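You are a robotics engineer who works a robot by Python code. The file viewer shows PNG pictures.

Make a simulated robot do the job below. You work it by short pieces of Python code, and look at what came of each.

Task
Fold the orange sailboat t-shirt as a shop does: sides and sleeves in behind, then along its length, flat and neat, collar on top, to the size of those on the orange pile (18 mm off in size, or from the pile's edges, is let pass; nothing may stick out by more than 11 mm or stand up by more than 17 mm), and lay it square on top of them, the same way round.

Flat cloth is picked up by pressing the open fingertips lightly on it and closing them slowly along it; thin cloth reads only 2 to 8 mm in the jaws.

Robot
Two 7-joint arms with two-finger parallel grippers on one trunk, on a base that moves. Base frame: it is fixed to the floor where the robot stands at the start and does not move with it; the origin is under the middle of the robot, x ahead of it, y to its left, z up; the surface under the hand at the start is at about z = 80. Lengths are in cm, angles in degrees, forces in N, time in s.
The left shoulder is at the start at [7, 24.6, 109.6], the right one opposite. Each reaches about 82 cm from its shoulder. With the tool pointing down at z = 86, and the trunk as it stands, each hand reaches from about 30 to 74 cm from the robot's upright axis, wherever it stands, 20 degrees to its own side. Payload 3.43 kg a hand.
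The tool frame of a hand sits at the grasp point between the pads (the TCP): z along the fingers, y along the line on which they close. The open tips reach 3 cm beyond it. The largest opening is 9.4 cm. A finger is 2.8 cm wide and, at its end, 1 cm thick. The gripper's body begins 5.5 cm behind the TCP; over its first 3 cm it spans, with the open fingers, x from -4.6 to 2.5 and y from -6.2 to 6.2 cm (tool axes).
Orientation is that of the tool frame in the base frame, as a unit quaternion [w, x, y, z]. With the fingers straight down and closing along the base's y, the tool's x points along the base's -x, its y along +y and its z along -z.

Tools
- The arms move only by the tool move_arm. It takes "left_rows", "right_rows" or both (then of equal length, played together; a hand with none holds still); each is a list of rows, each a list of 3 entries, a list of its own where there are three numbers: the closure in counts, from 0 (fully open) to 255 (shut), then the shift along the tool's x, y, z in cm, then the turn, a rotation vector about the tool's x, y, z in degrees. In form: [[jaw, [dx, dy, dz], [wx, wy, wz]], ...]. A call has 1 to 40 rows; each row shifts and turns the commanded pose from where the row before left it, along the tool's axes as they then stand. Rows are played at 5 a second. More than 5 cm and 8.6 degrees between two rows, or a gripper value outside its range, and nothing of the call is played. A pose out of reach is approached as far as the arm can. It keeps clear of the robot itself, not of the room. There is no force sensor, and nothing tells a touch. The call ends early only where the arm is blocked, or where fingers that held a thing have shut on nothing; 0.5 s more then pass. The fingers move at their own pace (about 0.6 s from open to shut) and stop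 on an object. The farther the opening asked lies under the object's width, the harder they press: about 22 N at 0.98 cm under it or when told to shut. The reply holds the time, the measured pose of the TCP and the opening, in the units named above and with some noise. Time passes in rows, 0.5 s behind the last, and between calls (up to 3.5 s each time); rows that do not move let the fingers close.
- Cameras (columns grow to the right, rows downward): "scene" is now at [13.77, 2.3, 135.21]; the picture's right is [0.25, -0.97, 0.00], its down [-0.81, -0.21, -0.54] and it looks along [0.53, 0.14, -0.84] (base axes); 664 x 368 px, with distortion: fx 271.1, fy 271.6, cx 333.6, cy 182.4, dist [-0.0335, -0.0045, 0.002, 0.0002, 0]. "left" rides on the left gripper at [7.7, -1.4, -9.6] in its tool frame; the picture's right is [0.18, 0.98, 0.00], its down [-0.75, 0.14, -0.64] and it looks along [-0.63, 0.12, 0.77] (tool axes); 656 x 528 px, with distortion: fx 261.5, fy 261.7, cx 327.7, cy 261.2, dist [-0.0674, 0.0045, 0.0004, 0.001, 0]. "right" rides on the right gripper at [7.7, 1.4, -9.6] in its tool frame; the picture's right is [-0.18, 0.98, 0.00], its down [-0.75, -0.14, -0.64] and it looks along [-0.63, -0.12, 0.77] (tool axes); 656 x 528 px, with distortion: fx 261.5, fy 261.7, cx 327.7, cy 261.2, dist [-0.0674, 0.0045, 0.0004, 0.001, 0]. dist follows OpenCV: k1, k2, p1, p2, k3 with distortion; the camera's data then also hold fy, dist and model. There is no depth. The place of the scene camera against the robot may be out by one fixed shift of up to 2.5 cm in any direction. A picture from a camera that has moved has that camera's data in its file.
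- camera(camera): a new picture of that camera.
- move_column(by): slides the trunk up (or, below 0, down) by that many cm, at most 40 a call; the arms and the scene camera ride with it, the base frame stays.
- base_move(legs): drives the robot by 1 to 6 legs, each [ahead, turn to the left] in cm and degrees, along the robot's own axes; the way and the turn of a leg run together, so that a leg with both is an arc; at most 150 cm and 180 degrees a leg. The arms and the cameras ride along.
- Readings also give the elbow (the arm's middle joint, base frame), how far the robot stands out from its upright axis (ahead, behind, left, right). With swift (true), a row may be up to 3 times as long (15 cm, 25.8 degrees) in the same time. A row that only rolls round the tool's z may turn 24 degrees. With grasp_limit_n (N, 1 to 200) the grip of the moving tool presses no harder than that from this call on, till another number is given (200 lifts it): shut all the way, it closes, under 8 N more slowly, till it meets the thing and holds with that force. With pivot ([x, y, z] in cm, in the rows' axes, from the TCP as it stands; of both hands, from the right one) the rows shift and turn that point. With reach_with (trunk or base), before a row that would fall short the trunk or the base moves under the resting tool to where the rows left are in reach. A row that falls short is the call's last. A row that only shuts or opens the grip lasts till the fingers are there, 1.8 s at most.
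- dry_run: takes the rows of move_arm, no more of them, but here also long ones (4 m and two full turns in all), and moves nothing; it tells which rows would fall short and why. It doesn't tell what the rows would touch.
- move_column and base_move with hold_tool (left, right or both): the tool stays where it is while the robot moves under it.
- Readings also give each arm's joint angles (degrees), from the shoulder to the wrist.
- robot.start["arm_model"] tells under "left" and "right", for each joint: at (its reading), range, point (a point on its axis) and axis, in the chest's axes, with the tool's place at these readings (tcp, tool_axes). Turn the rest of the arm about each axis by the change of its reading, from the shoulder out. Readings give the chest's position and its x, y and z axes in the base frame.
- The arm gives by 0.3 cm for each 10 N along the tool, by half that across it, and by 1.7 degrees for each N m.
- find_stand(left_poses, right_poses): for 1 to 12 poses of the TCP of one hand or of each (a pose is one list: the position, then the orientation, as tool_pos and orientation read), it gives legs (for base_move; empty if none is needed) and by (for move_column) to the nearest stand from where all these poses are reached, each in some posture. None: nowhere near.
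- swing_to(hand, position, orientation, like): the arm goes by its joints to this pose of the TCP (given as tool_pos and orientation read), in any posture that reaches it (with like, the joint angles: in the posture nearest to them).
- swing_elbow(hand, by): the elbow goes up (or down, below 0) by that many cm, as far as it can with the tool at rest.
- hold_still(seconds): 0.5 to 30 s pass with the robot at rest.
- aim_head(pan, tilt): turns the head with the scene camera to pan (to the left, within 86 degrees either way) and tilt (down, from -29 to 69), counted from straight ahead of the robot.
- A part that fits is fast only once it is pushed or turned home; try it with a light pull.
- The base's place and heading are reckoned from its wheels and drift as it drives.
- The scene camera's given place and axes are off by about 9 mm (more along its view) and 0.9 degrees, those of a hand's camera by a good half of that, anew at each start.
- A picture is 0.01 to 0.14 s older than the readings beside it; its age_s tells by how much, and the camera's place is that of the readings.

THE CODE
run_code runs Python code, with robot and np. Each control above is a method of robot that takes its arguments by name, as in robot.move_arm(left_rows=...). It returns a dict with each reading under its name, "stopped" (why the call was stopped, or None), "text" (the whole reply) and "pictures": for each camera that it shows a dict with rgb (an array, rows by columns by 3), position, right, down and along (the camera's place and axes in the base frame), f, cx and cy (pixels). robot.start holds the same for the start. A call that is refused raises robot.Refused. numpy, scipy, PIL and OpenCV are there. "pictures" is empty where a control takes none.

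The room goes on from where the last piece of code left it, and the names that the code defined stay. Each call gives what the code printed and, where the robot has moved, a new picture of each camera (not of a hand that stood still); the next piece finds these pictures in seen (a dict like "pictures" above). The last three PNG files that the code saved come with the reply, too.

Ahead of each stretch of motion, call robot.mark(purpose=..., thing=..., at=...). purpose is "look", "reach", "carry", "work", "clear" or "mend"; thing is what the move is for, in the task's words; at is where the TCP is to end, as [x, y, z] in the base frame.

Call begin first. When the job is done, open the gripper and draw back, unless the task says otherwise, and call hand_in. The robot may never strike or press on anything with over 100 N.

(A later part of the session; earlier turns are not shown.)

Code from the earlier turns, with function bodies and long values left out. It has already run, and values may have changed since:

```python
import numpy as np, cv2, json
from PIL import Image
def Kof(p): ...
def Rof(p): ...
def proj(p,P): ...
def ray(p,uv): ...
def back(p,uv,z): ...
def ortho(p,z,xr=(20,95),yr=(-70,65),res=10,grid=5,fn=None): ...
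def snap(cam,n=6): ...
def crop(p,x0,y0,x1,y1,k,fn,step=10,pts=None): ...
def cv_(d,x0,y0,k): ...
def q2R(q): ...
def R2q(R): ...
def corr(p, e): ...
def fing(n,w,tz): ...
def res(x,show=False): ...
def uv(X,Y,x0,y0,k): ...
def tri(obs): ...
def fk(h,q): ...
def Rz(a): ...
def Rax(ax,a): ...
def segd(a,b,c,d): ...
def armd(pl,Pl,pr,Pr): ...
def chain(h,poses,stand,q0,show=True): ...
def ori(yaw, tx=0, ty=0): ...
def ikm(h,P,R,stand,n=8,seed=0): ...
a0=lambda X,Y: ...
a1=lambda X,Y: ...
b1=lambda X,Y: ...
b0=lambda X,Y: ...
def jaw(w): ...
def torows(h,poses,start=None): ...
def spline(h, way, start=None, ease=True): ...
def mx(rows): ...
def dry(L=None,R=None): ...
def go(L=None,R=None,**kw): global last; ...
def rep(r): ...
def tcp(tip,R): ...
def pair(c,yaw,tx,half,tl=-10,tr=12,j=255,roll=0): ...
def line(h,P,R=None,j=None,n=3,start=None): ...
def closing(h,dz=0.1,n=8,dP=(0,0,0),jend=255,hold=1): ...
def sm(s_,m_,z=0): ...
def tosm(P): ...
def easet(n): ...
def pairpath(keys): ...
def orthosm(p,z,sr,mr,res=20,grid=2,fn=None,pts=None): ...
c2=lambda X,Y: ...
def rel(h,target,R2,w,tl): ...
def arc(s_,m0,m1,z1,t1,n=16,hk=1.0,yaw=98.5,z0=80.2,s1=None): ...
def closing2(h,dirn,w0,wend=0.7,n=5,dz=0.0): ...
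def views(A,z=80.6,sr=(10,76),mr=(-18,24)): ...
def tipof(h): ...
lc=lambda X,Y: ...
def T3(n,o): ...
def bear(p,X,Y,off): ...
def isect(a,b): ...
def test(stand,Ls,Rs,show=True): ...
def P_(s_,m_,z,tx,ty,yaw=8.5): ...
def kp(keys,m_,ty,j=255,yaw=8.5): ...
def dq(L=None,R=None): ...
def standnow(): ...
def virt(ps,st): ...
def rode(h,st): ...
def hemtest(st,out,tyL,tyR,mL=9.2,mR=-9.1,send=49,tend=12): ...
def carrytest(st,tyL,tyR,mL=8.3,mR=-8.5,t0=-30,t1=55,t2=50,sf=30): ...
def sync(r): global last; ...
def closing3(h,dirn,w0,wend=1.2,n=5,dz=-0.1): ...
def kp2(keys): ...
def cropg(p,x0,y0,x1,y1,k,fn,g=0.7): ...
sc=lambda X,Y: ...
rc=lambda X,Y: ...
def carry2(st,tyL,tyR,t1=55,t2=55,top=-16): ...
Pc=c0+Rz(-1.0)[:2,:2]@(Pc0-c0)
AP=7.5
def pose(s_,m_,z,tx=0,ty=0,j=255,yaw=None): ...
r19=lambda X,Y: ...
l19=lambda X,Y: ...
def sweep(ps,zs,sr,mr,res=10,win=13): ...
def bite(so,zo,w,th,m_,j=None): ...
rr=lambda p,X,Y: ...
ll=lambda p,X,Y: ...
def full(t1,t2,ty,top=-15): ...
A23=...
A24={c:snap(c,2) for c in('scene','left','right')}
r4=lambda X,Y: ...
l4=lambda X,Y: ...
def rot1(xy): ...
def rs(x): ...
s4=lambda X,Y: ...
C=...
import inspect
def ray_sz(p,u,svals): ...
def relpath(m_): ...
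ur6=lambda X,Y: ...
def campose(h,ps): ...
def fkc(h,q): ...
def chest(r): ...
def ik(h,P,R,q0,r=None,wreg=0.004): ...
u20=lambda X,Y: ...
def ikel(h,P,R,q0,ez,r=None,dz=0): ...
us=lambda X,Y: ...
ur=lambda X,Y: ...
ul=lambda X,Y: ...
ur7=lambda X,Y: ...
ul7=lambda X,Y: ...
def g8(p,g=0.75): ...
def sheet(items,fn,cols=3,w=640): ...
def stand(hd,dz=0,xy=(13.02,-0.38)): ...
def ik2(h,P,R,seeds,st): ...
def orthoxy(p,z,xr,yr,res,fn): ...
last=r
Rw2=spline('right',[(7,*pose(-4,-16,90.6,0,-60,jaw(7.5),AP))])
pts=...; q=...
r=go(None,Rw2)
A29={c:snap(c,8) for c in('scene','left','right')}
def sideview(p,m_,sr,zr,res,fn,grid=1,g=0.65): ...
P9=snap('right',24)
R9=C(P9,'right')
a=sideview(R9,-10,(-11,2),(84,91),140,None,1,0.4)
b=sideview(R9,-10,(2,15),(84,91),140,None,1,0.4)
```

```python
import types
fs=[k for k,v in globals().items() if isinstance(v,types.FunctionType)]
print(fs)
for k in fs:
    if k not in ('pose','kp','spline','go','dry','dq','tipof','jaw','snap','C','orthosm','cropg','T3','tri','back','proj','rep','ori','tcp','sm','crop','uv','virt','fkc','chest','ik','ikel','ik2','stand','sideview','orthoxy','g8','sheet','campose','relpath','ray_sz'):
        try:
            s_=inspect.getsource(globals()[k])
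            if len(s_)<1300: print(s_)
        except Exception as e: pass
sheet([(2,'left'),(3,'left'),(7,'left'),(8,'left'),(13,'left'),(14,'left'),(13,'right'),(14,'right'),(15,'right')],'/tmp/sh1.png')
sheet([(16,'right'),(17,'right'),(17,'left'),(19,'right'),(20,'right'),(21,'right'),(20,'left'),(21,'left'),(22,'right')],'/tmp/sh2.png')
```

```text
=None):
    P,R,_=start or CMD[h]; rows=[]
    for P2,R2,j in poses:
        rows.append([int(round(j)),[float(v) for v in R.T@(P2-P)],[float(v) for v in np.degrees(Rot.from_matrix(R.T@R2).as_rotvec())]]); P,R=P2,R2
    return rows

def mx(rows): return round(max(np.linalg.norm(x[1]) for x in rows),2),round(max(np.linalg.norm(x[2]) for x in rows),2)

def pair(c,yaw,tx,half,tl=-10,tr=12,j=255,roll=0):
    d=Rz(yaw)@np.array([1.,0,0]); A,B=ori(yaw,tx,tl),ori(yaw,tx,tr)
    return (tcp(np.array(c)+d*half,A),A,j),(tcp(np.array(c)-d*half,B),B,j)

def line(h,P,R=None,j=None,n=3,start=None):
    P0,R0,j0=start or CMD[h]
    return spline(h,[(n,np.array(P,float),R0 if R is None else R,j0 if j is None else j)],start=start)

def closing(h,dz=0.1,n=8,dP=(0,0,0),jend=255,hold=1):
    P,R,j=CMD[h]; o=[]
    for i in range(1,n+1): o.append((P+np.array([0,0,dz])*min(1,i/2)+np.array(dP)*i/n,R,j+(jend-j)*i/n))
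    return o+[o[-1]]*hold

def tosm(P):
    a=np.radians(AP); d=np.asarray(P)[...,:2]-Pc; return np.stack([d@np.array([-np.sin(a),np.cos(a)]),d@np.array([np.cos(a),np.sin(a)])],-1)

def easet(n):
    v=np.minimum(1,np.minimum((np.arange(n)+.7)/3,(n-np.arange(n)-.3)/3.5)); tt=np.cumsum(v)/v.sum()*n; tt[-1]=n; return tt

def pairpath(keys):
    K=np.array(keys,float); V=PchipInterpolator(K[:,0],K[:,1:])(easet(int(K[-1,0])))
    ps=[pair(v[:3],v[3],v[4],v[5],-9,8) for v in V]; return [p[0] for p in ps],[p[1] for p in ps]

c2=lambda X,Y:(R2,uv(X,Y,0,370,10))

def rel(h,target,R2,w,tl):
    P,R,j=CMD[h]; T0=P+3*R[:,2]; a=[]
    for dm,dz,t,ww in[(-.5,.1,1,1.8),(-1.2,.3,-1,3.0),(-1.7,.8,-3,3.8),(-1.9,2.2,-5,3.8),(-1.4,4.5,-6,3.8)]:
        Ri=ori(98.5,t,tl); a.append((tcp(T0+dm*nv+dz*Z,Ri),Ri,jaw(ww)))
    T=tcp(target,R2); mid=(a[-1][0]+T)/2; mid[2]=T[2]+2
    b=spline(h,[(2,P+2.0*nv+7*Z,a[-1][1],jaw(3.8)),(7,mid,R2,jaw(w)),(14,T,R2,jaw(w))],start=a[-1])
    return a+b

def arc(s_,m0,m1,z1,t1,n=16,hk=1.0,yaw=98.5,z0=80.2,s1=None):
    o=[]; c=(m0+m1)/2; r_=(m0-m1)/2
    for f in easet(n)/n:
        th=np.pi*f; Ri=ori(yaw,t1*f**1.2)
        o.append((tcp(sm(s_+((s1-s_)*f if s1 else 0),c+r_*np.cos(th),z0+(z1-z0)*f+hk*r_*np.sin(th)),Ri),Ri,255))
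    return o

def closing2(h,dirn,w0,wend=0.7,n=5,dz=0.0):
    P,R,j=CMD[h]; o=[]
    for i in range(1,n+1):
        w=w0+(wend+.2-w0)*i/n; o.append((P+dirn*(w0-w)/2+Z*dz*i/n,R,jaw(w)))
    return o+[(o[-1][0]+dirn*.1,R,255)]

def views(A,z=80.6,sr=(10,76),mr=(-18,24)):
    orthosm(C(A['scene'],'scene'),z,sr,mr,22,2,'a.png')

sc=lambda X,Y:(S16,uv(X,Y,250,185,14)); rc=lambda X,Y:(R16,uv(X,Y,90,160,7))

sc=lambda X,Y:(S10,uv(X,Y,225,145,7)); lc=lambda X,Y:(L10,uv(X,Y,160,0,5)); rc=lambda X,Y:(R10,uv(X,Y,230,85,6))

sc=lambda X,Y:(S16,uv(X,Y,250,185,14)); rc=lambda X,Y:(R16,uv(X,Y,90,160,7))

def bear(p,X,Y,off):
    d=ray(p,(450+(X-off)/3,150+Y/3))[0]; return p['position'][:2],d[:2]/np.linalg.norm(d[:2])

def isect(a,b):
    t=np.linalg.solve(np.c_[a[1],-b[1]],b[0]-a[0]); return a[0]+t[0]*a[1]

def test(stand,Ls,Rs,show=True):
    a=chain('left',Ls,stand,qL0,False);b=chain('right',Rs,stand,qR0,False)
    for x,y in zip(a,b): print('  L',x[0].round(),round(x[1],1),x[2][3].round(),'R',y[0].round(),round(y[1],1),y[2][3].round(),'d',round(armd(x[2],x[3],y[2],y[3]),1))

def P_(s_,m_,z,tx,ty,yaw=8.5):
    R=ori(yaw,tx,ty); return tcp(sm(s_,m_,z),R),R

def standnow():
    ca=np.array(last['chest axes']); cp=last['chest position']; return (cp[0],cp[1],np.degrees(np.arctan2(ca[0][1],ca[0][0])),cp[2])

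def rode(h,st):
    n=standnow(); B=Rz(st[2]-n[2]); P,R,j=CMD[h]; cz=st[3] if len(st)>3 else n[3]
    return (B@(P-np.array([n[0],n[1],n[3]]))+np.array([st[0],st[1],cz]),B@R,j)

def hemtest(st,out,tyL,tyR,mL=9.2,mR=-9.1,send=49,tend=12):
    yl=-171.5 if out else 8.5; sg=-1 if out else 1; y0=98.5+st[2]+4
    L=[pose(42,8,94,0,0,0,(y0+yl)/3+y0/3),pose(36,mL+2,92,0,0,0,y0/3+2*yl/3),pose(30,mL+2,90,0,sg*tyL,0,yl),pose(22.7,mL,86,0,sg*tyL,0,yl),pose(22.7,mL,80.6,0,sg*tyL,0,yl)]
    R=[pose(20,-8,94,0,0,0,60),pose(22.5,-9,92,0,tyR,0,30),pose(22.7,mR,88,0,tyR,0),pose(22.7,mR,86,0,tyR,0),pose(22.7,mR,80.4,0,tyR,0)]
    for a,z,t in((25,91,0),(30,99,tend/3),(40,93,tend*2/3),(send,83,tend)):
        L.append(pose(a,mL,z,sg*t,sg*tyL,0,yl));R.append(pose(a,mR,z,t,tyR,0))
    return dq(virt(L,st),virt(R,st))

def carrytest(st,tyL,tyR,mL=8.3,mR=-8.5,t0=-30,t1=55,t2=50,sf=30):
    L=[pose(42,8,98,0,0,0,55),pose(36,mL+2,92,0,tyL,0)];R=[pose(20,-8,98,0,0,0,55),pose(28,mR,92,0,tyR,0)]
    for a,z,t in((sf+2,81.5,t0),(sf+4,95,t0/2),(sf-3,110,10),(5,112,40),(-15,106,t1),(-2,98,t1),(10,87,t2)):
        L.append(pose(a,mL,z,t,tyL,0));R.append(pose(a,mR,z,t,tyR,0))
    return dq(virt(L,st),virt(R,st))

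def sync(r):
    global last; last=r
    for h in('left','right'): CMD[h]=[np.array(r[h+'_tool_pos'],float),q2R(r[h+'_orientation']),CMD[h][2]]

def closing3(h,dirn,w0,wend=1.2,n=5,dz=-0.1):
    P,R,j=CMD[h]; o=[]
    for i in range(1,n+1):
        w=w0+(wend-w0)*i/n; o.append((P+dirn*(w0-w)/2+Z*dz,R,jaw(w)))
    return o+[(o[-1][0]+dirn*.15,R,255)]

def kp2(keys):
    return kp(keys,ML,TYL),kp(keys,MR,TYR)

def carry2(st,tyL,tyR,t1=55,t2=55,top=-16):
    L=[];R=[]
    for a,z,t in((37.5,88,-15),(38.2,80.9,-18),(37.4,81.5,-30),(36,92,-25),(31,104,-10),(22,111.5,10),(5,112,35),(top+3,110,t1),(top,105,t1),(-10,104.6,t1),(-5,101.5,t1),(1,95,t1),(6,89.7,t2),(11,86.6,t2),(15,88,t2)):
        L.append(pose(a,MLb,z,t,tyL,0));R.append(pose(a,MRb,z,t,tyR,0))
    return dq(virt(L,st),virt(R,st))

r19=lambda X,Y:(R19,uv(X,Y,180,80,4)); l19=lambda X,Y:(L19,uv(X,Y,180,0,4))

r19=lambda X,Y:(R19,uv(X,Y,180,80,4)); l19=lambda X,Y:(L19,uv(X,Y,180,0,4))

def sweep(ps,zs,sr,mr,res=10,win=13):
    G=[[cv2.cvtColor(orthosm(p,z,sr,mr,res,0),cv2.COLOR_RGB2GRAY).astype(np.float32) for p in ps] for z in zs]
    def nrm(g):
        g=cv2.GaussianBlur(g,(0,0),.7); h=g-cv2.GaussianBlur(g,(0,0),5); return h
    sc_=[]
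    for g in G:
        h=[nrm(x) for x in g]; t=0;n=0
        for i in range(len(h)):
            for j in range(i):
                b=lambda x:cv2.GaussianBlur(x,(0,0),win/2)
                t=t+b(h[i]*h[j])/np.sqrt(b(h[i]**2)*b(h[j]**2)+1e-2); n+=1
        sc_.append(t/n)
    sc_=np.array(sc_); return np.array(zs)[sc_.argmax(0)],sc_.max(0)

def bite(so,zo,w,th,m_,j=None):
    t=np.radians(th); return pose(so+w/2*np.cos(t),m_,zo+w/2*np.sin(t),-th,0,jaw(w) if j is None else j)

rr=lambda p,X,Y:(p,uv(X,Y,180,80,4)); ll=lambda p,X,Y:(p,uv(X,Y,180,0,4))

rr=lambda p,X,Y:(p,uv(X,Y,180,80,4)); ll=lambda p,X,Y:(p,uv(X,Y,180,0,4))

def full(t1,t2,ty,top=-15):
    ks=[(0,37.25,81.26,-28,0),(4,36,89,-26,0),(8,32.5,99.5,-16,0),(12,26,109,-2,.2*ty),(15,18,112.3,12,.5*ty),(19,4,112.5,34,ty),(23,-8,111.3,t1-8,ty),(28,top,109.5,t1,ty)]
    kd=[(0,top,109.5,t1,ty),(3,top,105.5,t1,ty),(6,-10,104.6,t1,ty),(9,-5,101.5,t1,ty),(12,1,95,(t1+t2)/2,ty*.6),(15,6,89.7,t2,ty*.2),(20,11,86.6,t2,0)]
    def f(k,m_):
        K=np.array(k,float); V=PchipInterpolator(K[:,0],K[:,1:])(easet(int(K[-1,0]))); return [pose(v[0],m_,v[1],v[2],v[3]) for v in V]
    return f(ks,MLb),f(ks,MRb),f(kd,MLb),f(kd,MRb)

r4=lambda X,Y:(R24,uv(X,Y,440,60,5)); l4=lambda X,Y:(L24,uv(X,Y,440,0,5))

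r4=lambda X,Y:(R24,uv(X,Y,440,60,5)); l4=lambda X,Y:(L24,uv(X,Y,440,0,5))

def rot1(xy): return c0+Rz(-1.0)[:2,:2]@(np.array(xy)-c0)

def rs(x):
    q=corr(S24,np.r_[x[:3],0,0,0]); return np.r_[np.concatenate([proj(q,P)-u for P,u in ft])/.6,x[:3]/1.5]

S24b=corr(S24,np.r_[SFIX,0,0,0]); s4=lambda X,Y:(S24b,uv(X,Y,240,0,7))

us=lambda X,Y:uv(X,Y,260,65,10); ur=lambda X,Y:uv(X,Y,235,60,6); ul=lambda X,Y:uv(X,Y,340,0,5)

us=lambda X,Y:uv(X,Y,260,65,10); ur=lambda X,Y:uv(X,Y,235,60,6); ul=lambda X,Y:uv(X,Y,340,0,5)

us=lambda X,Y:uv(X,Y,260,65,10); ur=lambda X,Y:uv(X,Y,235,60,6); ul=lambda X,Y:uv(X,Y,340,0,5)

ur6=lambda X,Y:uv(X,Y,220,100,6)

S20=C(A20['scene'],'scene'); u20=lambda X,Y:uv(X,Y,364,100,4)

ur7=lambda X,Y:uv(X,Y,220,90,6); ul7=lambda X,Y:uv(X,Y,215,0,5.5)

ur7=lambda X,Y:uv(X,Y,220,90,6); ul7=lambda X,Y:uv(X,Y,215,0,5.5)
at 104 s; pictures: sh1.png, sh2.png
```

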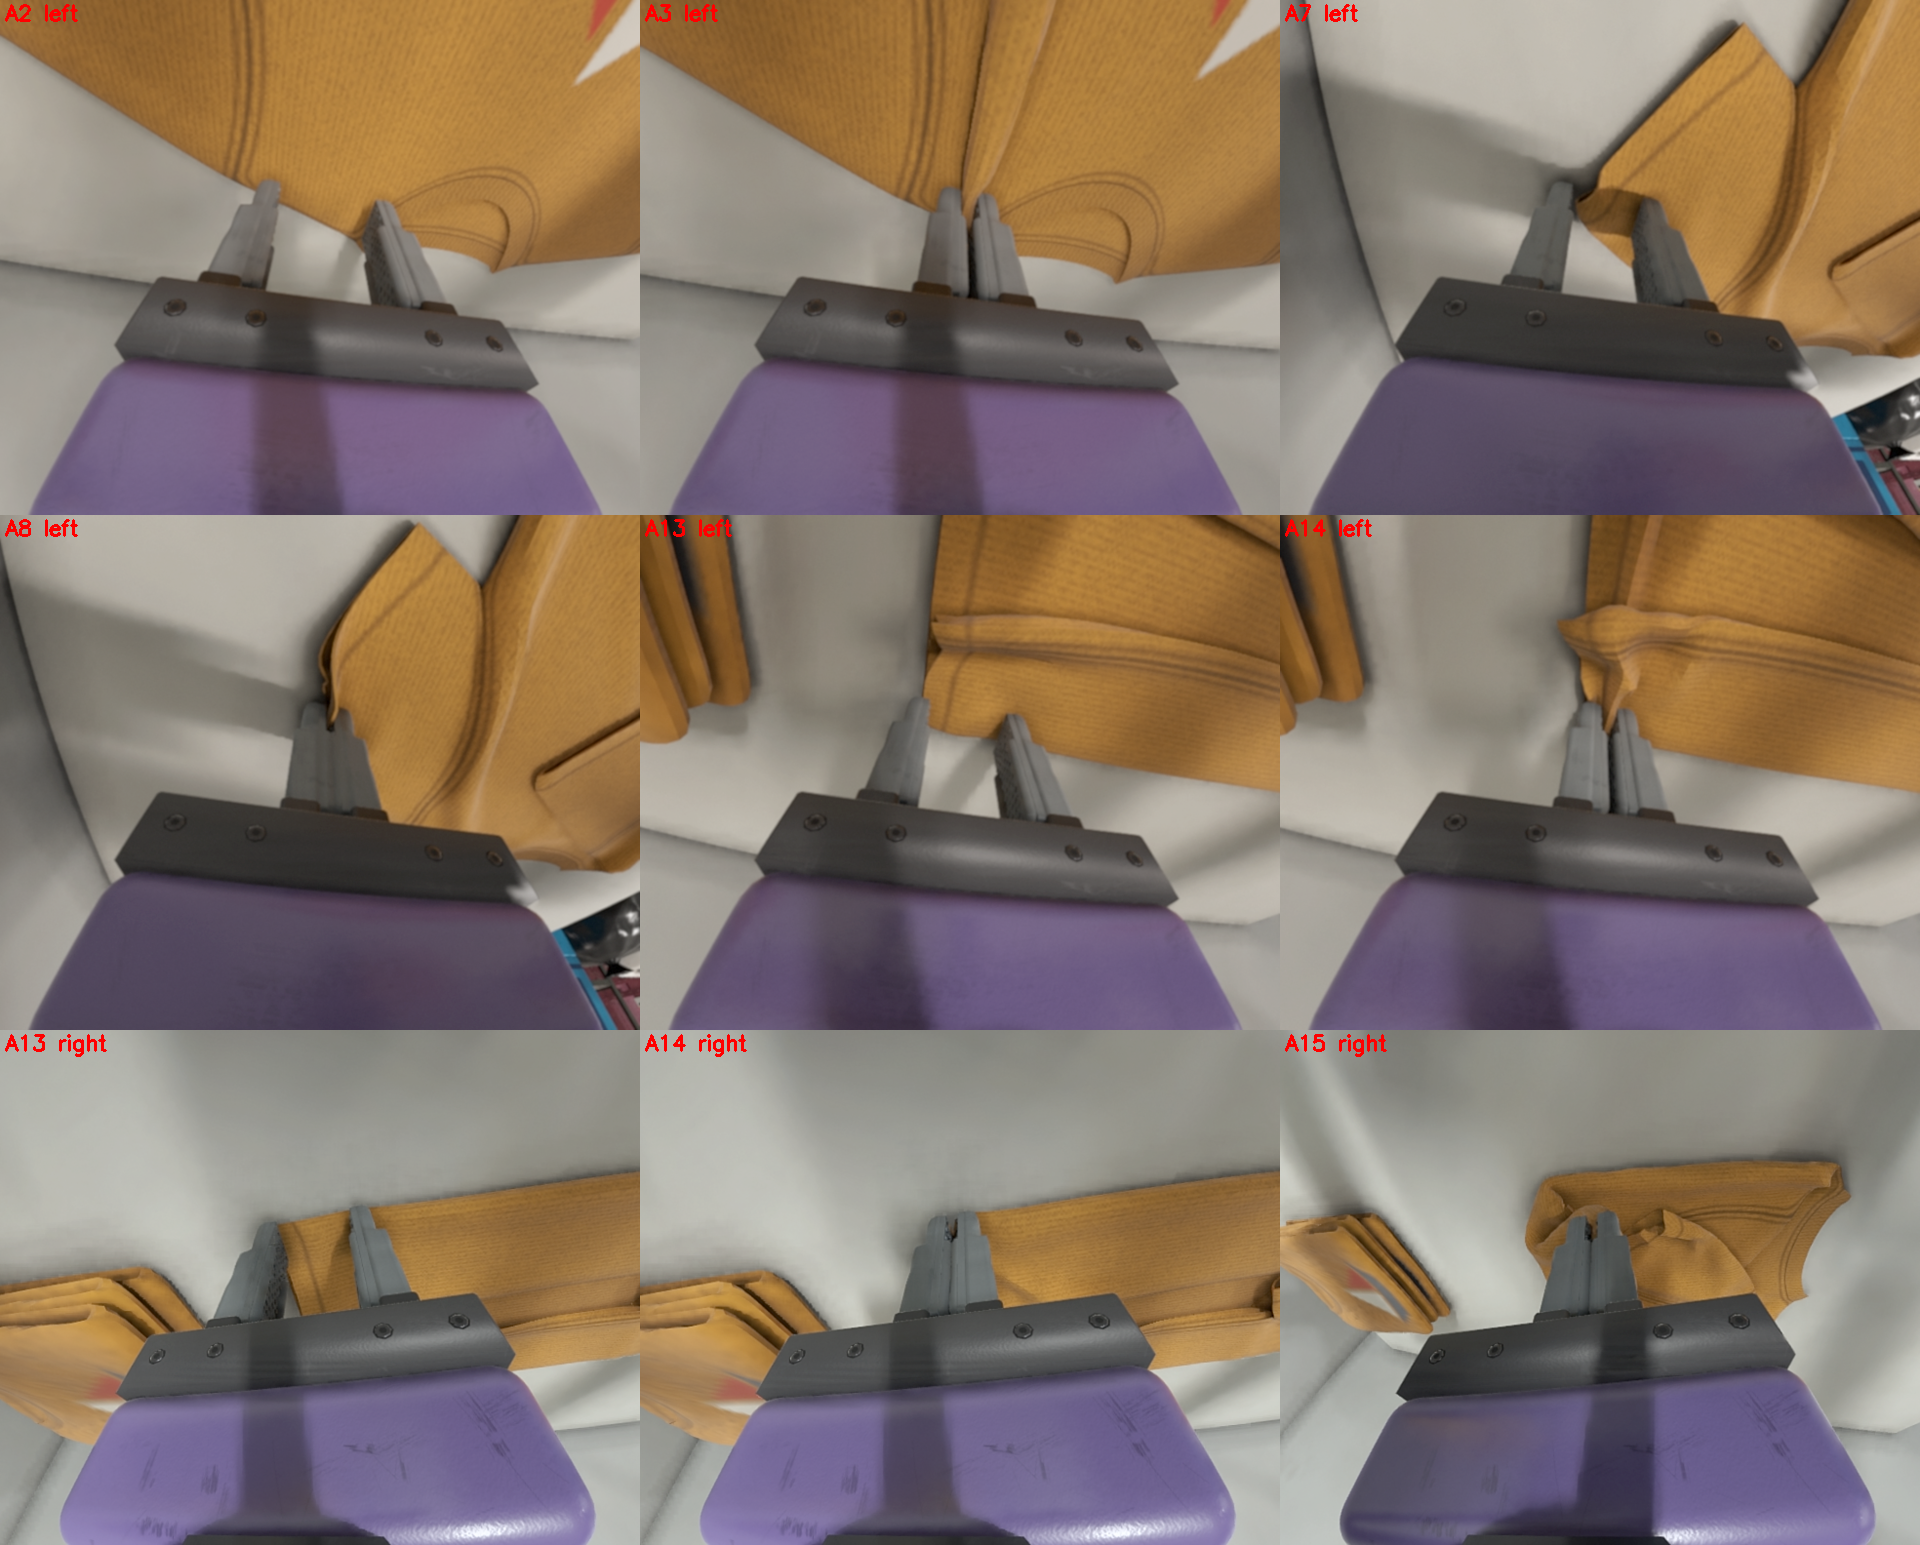

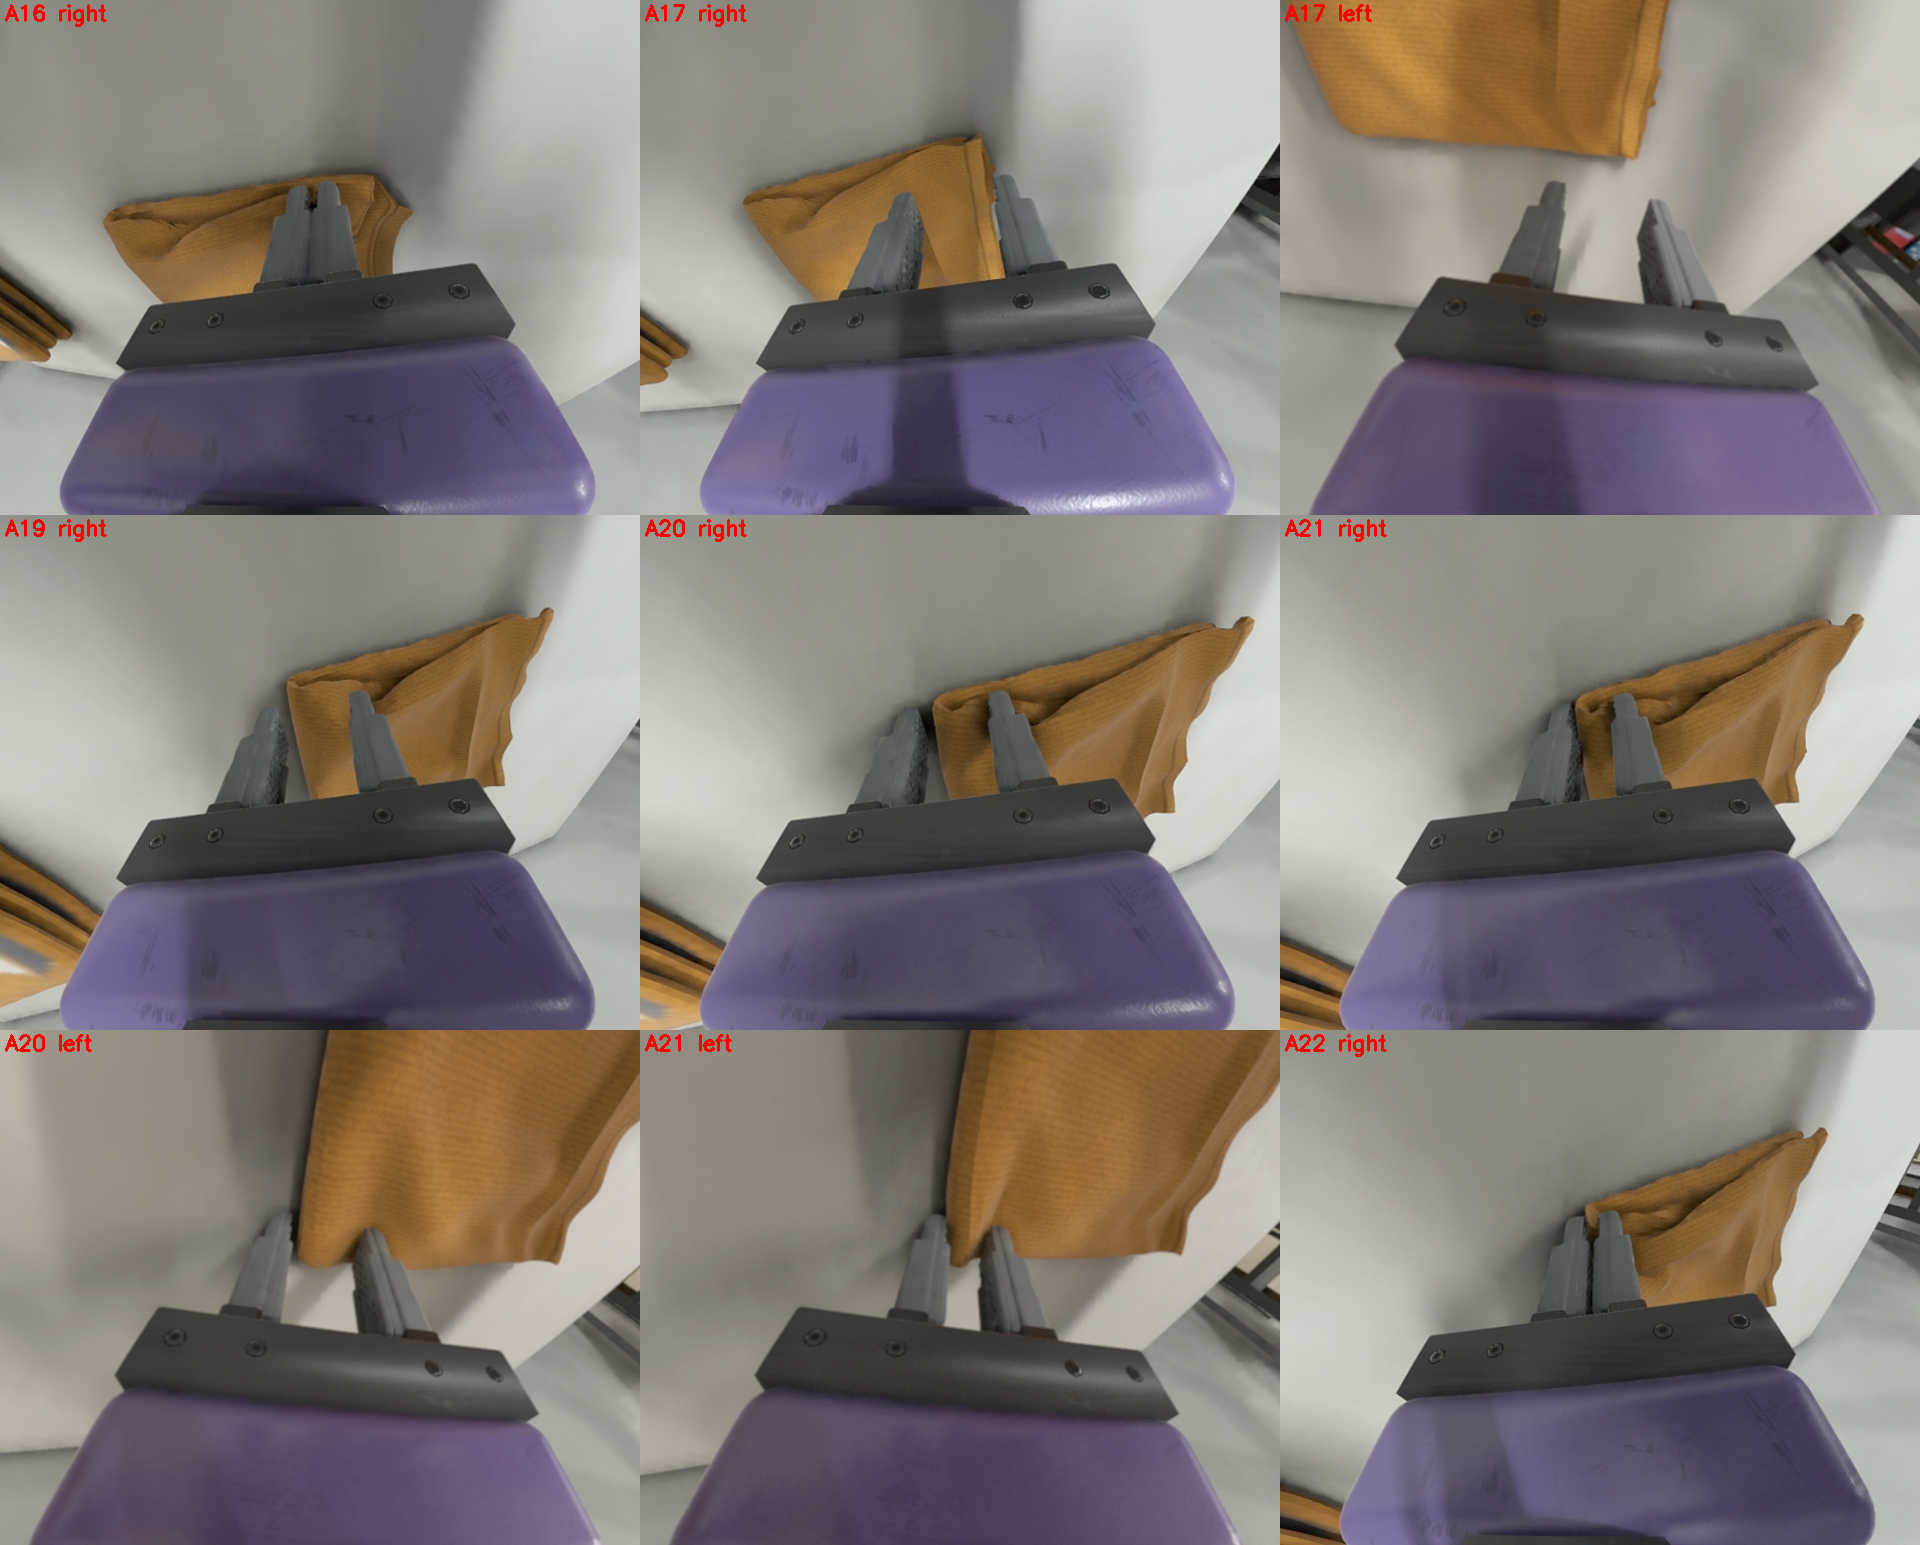

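```python
S24c=C(A24['scene'],'scene'); R24c=C(A24['right'],'right'); L24c=C(A24['left'],'left')
cropg(A24['right'],280,60,600,300,5,'/tmp/a.png',0.8)
cropg(A23['right'],280,60,600,300,5,'/tmp/b.png',0.8)
cropg(A23['scene'],330,0,440,110,10,'/tmp/c.png',0.7)
for q in (S24c,R24c,L24c,C(A23['right'],'right')): print(tosm(q['position']),q['position'][2])
```

```text
[ 38.08422021 -35.22135297] 133.87033665631583
[ -3.10186867 -15.54074631] 115.1019998751203
[-5.13706192  1.38487822] 117.44862450415694
[ -3.10186867 -15.54074631] 115.1019998751203
at 104 s; pictures: a.png, b.png, c.png
```

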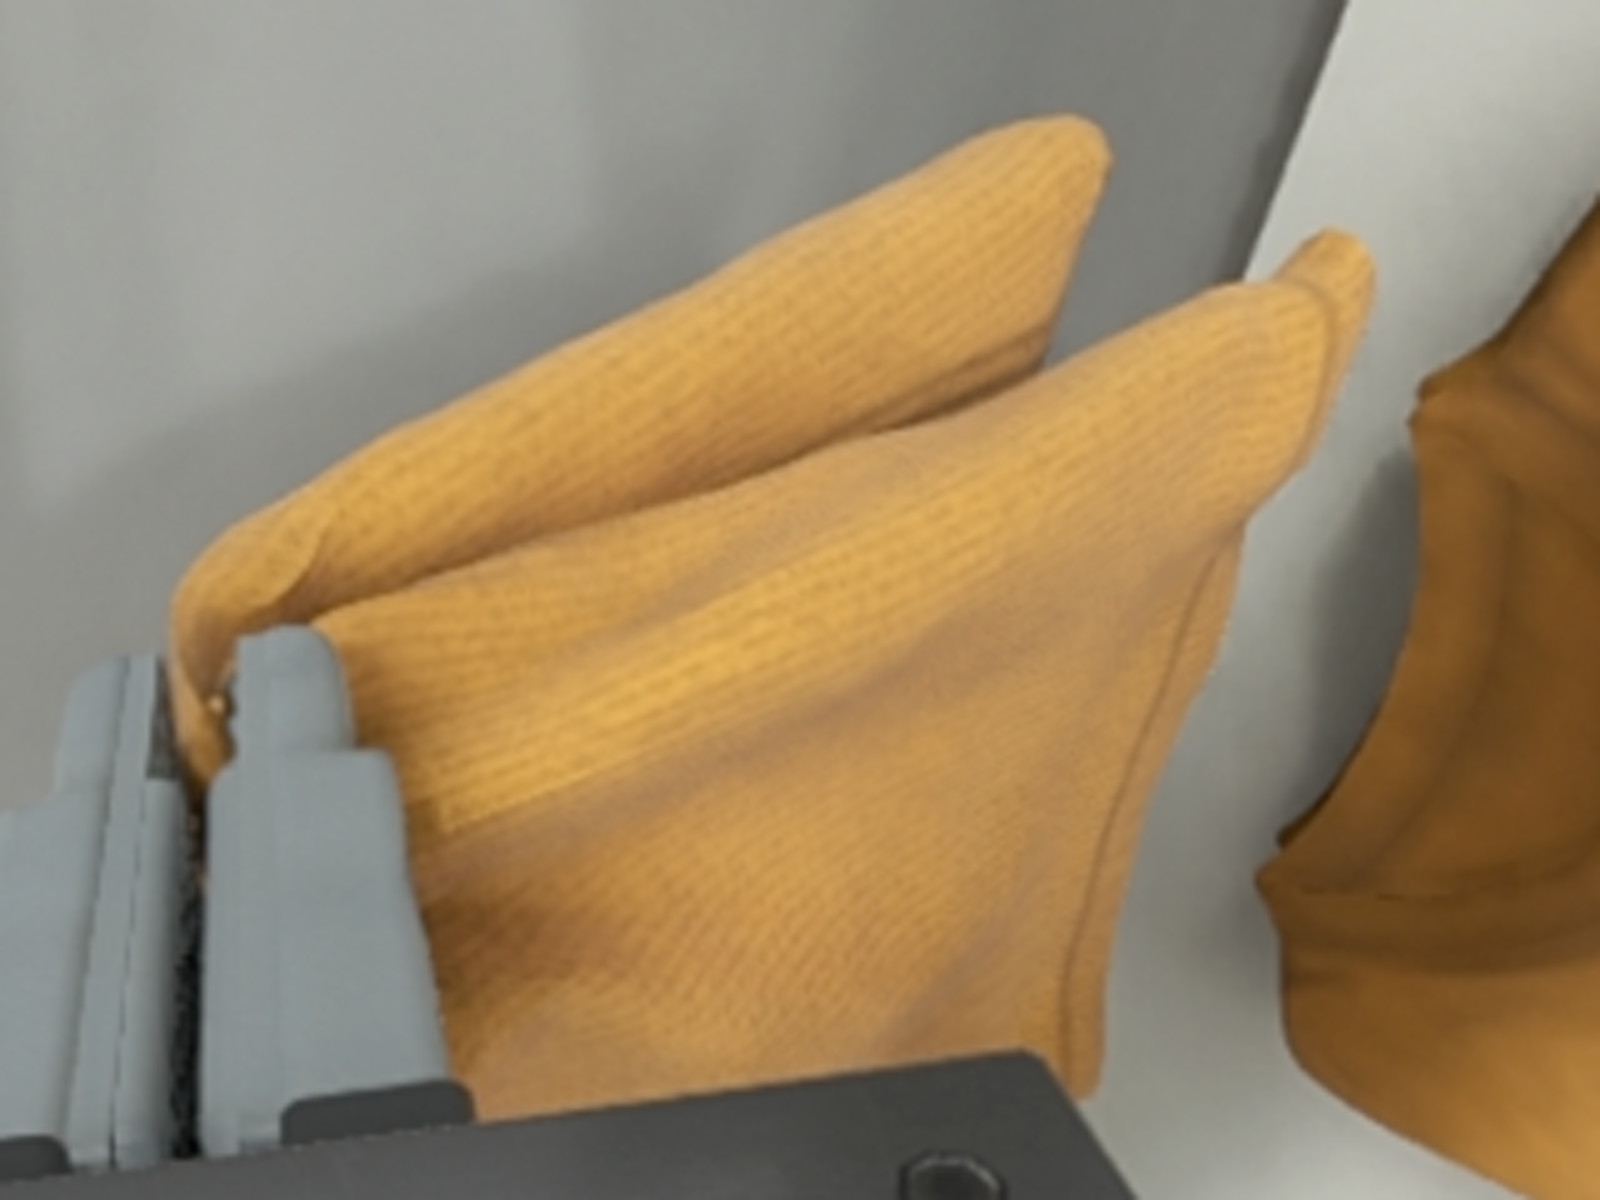

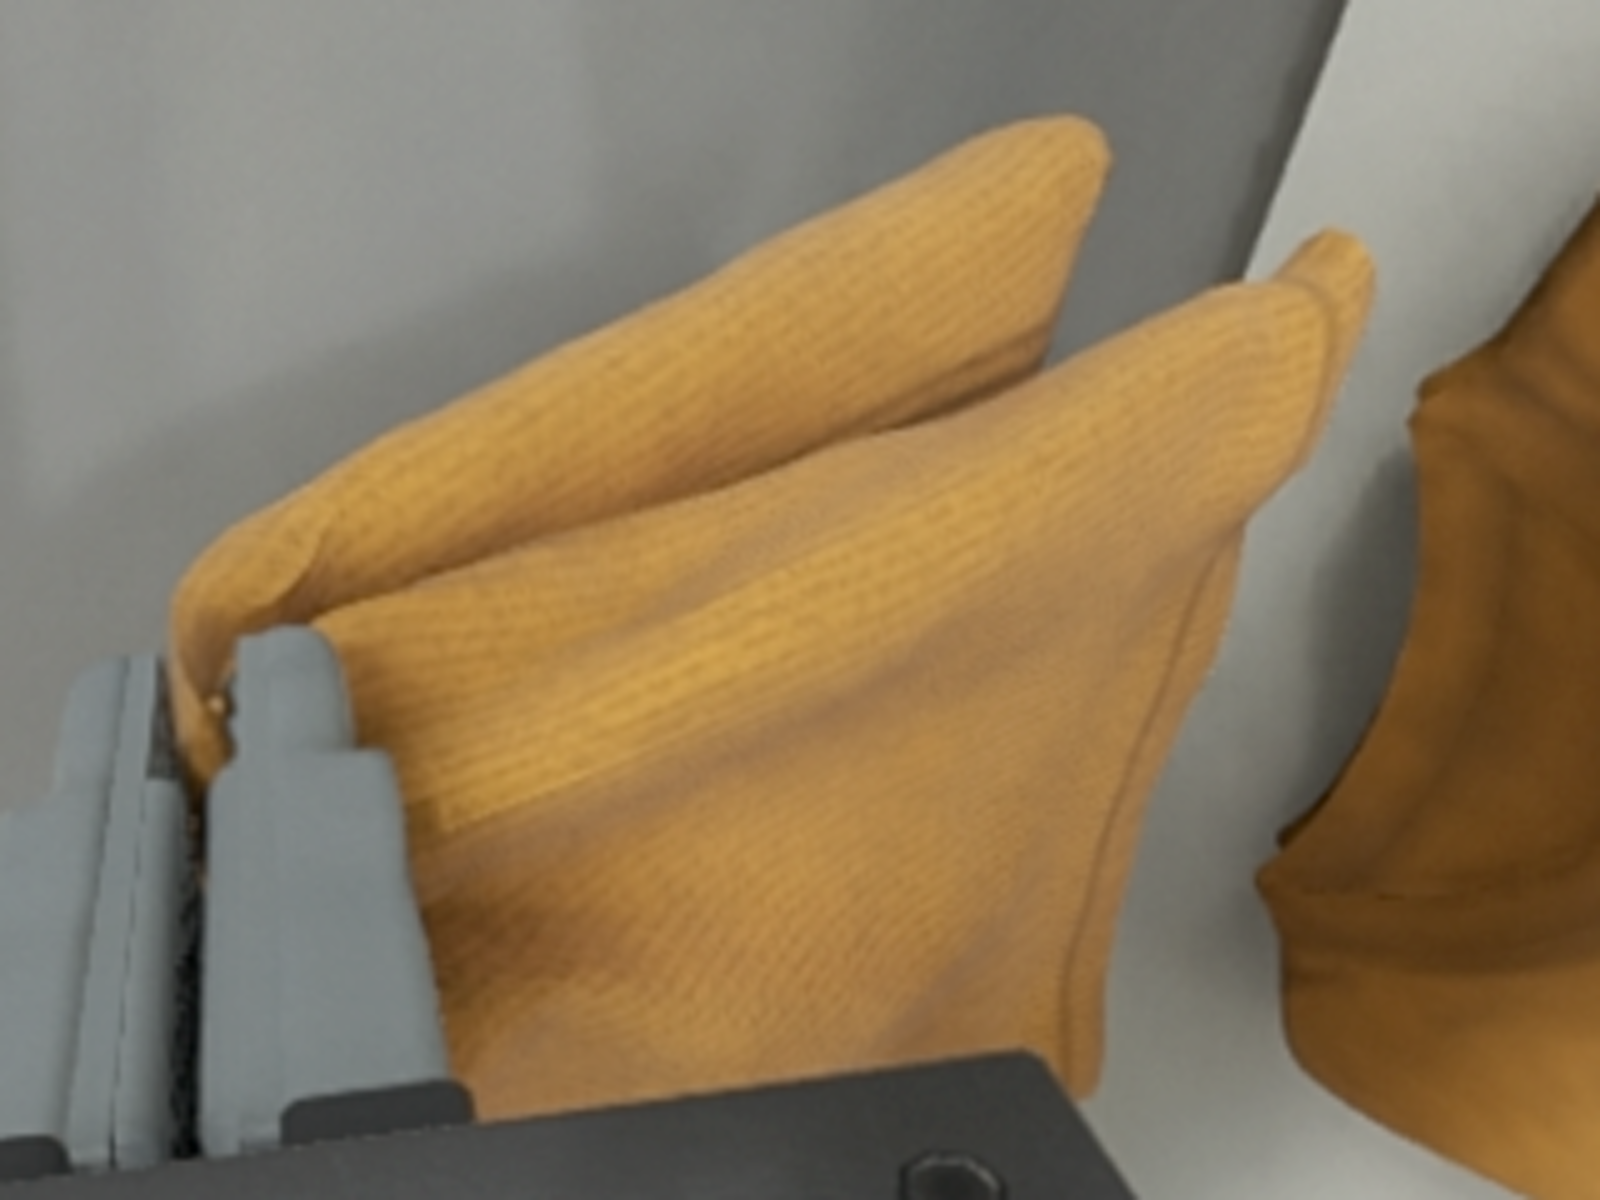

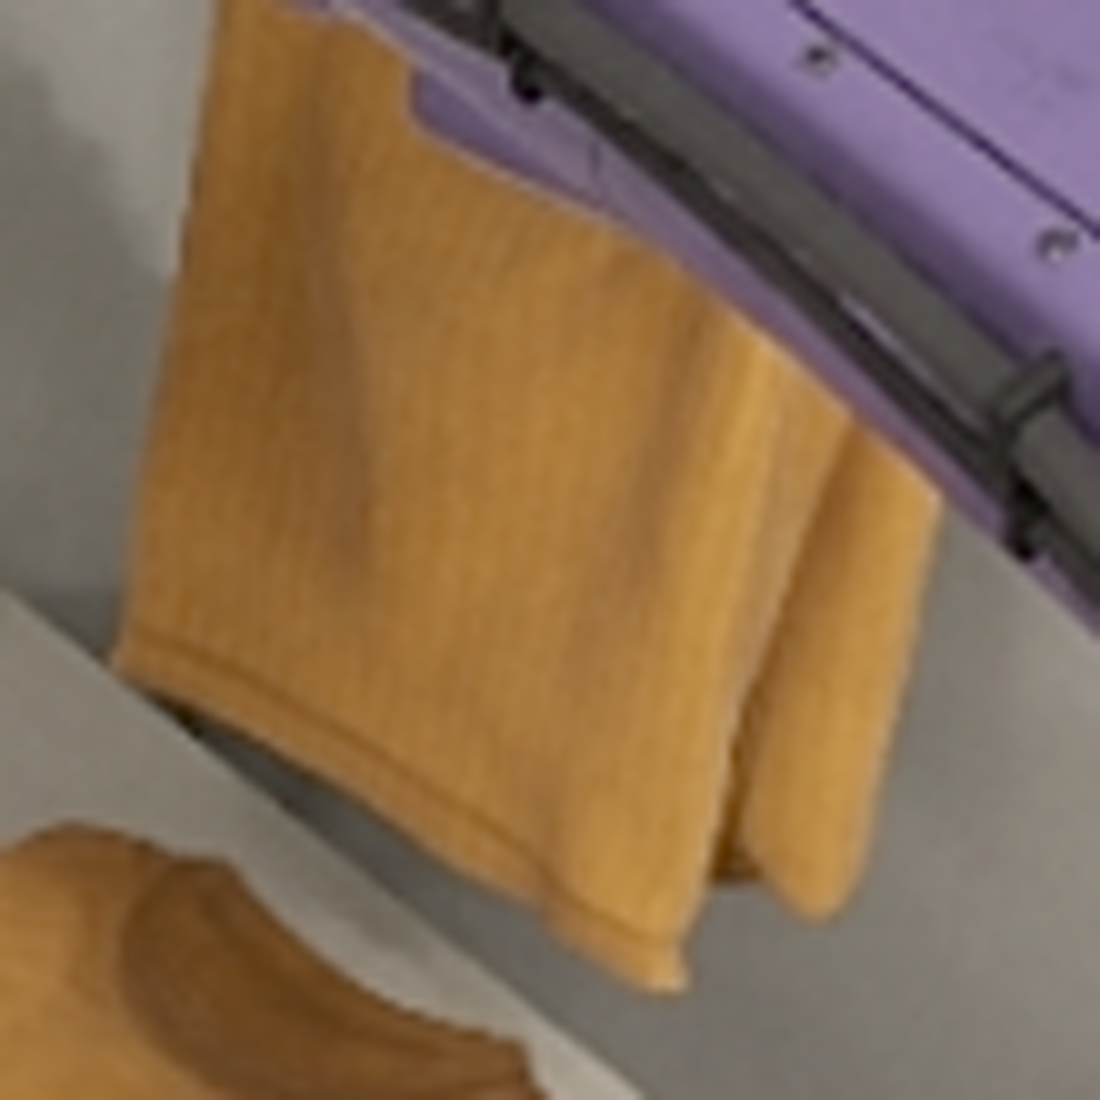

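```python
a_=lambda X,Y:(R24c,uv(X,Y,280,60,5)); b_=lambda X,Y:(S24c,uv(X,Y,330,0,10))
T3('hang near shoulder',[a_(1090,125),b_(835,908)])
T3('hang near hem',[a_(1345,233),b_(680,988)])
T3('hang shoulder point',[a_(1047,355),b_(735,868)])
T3('hang far hem',[a_(1095,1095),b_(122,662)])
T3('hang hem flap edge',[a_(1245,520),b_(545,915)])
for u in [(200,560),(400,430),(600,330),(800,235),(950,150),(1060,115)]:
    print('collar half near edge',ray_sz(R24c,a_(*u)[1],[-17,-19,-21]))
for u in [(330,610),(600,520),(900,425),(1200,295)]:
    print('hem half near edge',ray_sz(R24c,a_(*u)[1],[-15,-16.5,-18]))
```

```text
hang near shoulder [-17.63 -10.58] z 89.27 err 0.6
hang near hem [-13.65  -8.91] z 88.01 err 0.6
hang shoulder point [-18.7   -6.56] z 87.86 err 3.6
hang far hem [-13.44  10.67] z 88.19 err 1.1
hang hem flap edge [-14.47  -3.76] z 87.06 err 2.5
collar half near edge [(-17, np.float64(-9.6), np.float64(108.2)), (-19, np.float64(-8.8), np.float64(107.2)), (-21, np.float64(-7.9), np.float64(106.2))]
collar half near edge [(-17, np.float64(-10.2), np.float64(105.1)), (-19, np.float64(-9.4), np.float64(103.6)), (-21, np.float64(-8.7), np.float64(102.2))]
collar half near edge [(-17, np.float64(-10.5), np.float64(101.6)), (-19, np.float64(-9.7), np.float64(99.7)), (-21, np.float64(-9.0), np.float64(97.8))]
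collar half near edge [(-17, np.float64(-10.7), np.float64(97.7)), (-19, np.float64(-10.0), np.float64(95.1)), (-21, np.float64(-9.3), np.float64(92.6))]
collar half near edge [(-17, np.float64(-11.2), np.float64(94.3)), (-19, np.float64(-10.6), np.float64(91.3)), (-21, np.float64(-9.9), np.float64(88.3))]
collar half near edge [(-17, np.float64(-11.2), np.float64(91.4)), (-19, np.float64(-10.5), np.float64(88.0)), (-21, np.float64(-9.9), np.float64(84.5))]
hem half near edge [(-15, np.float64(-9.4), np.float64(107.7)), (-16.5, np.float64(-8.6), np.float64(106.8)), (-18, np.float64(-7.8), np.float64(105.9))]
hem half near edge [(-15, np.float64(-9.0), np.float64(103.6)), (-16.5, np.float64(-8.1), np.float64(102.2)), (-18, np.float64(-7.3), np.float64(100.7))]
hem half near edge [(-15, np.float64(-8.4), np.float64(97.7)), (-16.5, np.float64(-7.4), np.float64(95.5)), (-18, np.float64(-6.5), np.float64(93.4))]
hem half near edge [(-15, np.float64(-8.2), np.float64(89.7)), (-16.5, np.float64(-7.3), np.float64(86.5)), (-18, np.float64(-6.4), np.float64(83.3))]
at 104 s; pictures: none, as the robot has not moved
```

```python
sR=[[99.4,-20.5,85.6,74.1,-63.8,-140.8,82.8],[130,-10,60,100,-20,-110,60],[160,10,30,110,0,-100,60],[90,-15,100,90,-60,-120,20]]
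for hd in(-52.6,-40,-30,-20):
    st=stand(hd)
    for z,tx in((80.5,-10),(103,0),(103,-30),(100,-50)):
        row=[]
        for m_ in(-7,-14):
            smax=None; q=None
            for s_ in range(15,70,2):
                P,R,_=pose(s_,m_,z,tx,-15,0,AP)
                qq,e,pts=ik2('right',P,R,([q] if q is not None else [])+sR,st)
                if e<0.15: smax=s_; q=qq
                else: break
            row.append((m_,smax,None if q is None else q.round().astype(int).tolist()))
        print(hd,z,tx,row)
```

```text
-52.6 80.5 -10 [(-7, 43, [66, -21, 90, 84, -88, -93, 74]), (-14, 51, [54, -23, 87, 98, -95, -107, 92])]
-52.6 103 0 [(-7, 41, [121, -23, 97, 79, -43, -95, 73]), (-14, 51, [163, -23, 90, 90, -11, -66, 60])]
-52.6 103 -30 [(-7, 51, [111, -23, 98, 81, -42, -71, 67]), (-14, 59, [130, -23, 97, 95, -35, -53, 72])]
-52.6 100 -50 [(-7, 55, [81, -23, 101, 86, -59, -66, 68]), (-14, 61, [82, -23, 98, 101, -71, -60, 85])]
-40 80.5 -10 [(-7, 51, [65, -21, 89, 88, -92, -97, 91]), (-14, 55, [63, -21, 85, 100, -94, -102, 106])]
-40 103 0 [(-7, 49, [121, -23, 98, 81, -44, -98, 90]), (-14, 55, [143, -23, 96, 90, -31, -82, 90])]
-40 103 -30 [(-7, 59, [111, -23, 99, 84, -52, -70, 85]), (-14, 65, [150, -23, 91, 93, -18, -40, 68])]
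-40 100 -50 [(-7, 63, [79, -23, 102, 90, -76, -64, 86]), (-14, 67, [88, -23, 97, 102, -83, -55, 101])]
-30 80.5 -10 [(-7, 57, [66, -22, 88, 87, -93, -98, 102]), (-14, 59, [68, -22, 83, 99, -93, -100, 116])]
-30 103 0 [(-7, 53, [107, -23, 105, 83, -51, -116, 109]), (-14, 59, [155, -23, 90, 88, -20, -76, 89])]
-30 103 -30 [(-7, 65, [123, -23, 92, 83, -46, -59, 88]), (-14, 67, [115, -23, 101, 95, -62, -68, 109])]
-30 100 -50 [(-7, 69, [84, -23, 99, 89, -83, -58, 97]), (-14, 69, [64, -23, 103, 105, -97, -79, 111])]
-20 80.5 -10 [(-7, 61, [72, -20, 86, 87, -91, -95, 111]), (-14, 63, [76, -22, 81, 97, -90, -96, 125])]
-20 103 0 [(-7, 59, [116, -23, 99, 79, -46, -109, 112]), (-14, 61, [122, -23, 102, 89, -42, -106, 122])]
-20 103 -30 [(-7, 69, [105, -23, 101, 83, -67, -78, 108]), (-14, 69, [113, -19, 100, 97, -66, -72, 119])]
-20 100 -50 [(-7, 69, [64, -18, 110, 97, -97, -80, 106]), (-14, 69, [104, -9, 91, 111, -94, -44, 125])]
at 104 s; pictures: none, as the robot has not moved
```

```python
La=spline('left',[(5,*pose(11,7,97.5,57,3,jaw(3.2),AP)),(9,*pose(17,2,92.5,62,0,jaw(3.2),AP)),(12,*pose(16.6,1.0,88.6,64,0,jaw(3.2),AP))])
print(dq(La,None),mx(torows('left',La)))
for P,R,j in La: t=P+3*R[:,2]; print(tosm(t).round(1),t[2].round(1),end=' | ')
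robot.mark(purpose="mend",thing="orange sailboat t-shirt",at=[float(v) for v in La[-1][0].round(1)])
r=go(La,None)
A30={c:snap(c,8) for c in('scene','left','right')}
L30=C(A30['left'],'left'); print(tosm(L30['position']),L30['position'][2])
cropg(A30['left'],200,0,520,260,5,'/tmp/l.png',0.6)
```

```text
every row is in reach (np.float64(3.29), np.float64(1.69))
[ 2.9 11.6] 99.5 | [ 4.8 10.7] 99.3 | [7.  9.5] 98.9 | [9.  8.3] 98.2 | [10.9  7.1] 97.5 | [13.1  5.5] 96.5 | [15.3  3.8] 94.9 | [16.8  2.4] 93.3 | [17.   1.7] 91.7 | [17.   1.3] 90.2 | [16.8  1. ] 89.1 | [16.6  1. ] 88.6 | t 106.5 stopped None chest [13.02, -0.37, 109.53]
left [ 61.67 -25.05  89.9 ] off [ 0.06  0.07 -0.02] [-0.  -0.1 -0. ] w 3.19 q [151.1, 63.1, -0.9, 133.2, -40.2, 26.0, 35.0] elbow [62.8, 17.6, 119.5]
right [ 45.16 -50.79  92.18] off [-0.06 -0.02  0.08] [-0.2  0.2  0.1] w 7.39 q [73.4, 46.5, 98.2, 98.5, -77.7, -33.9, -9.4] elbow [-4.5, -49.3, 103.7]
[27.39839016 -6.09535867] 95.47056954252284
at 107 s; pictures: scene, left, l.png
```

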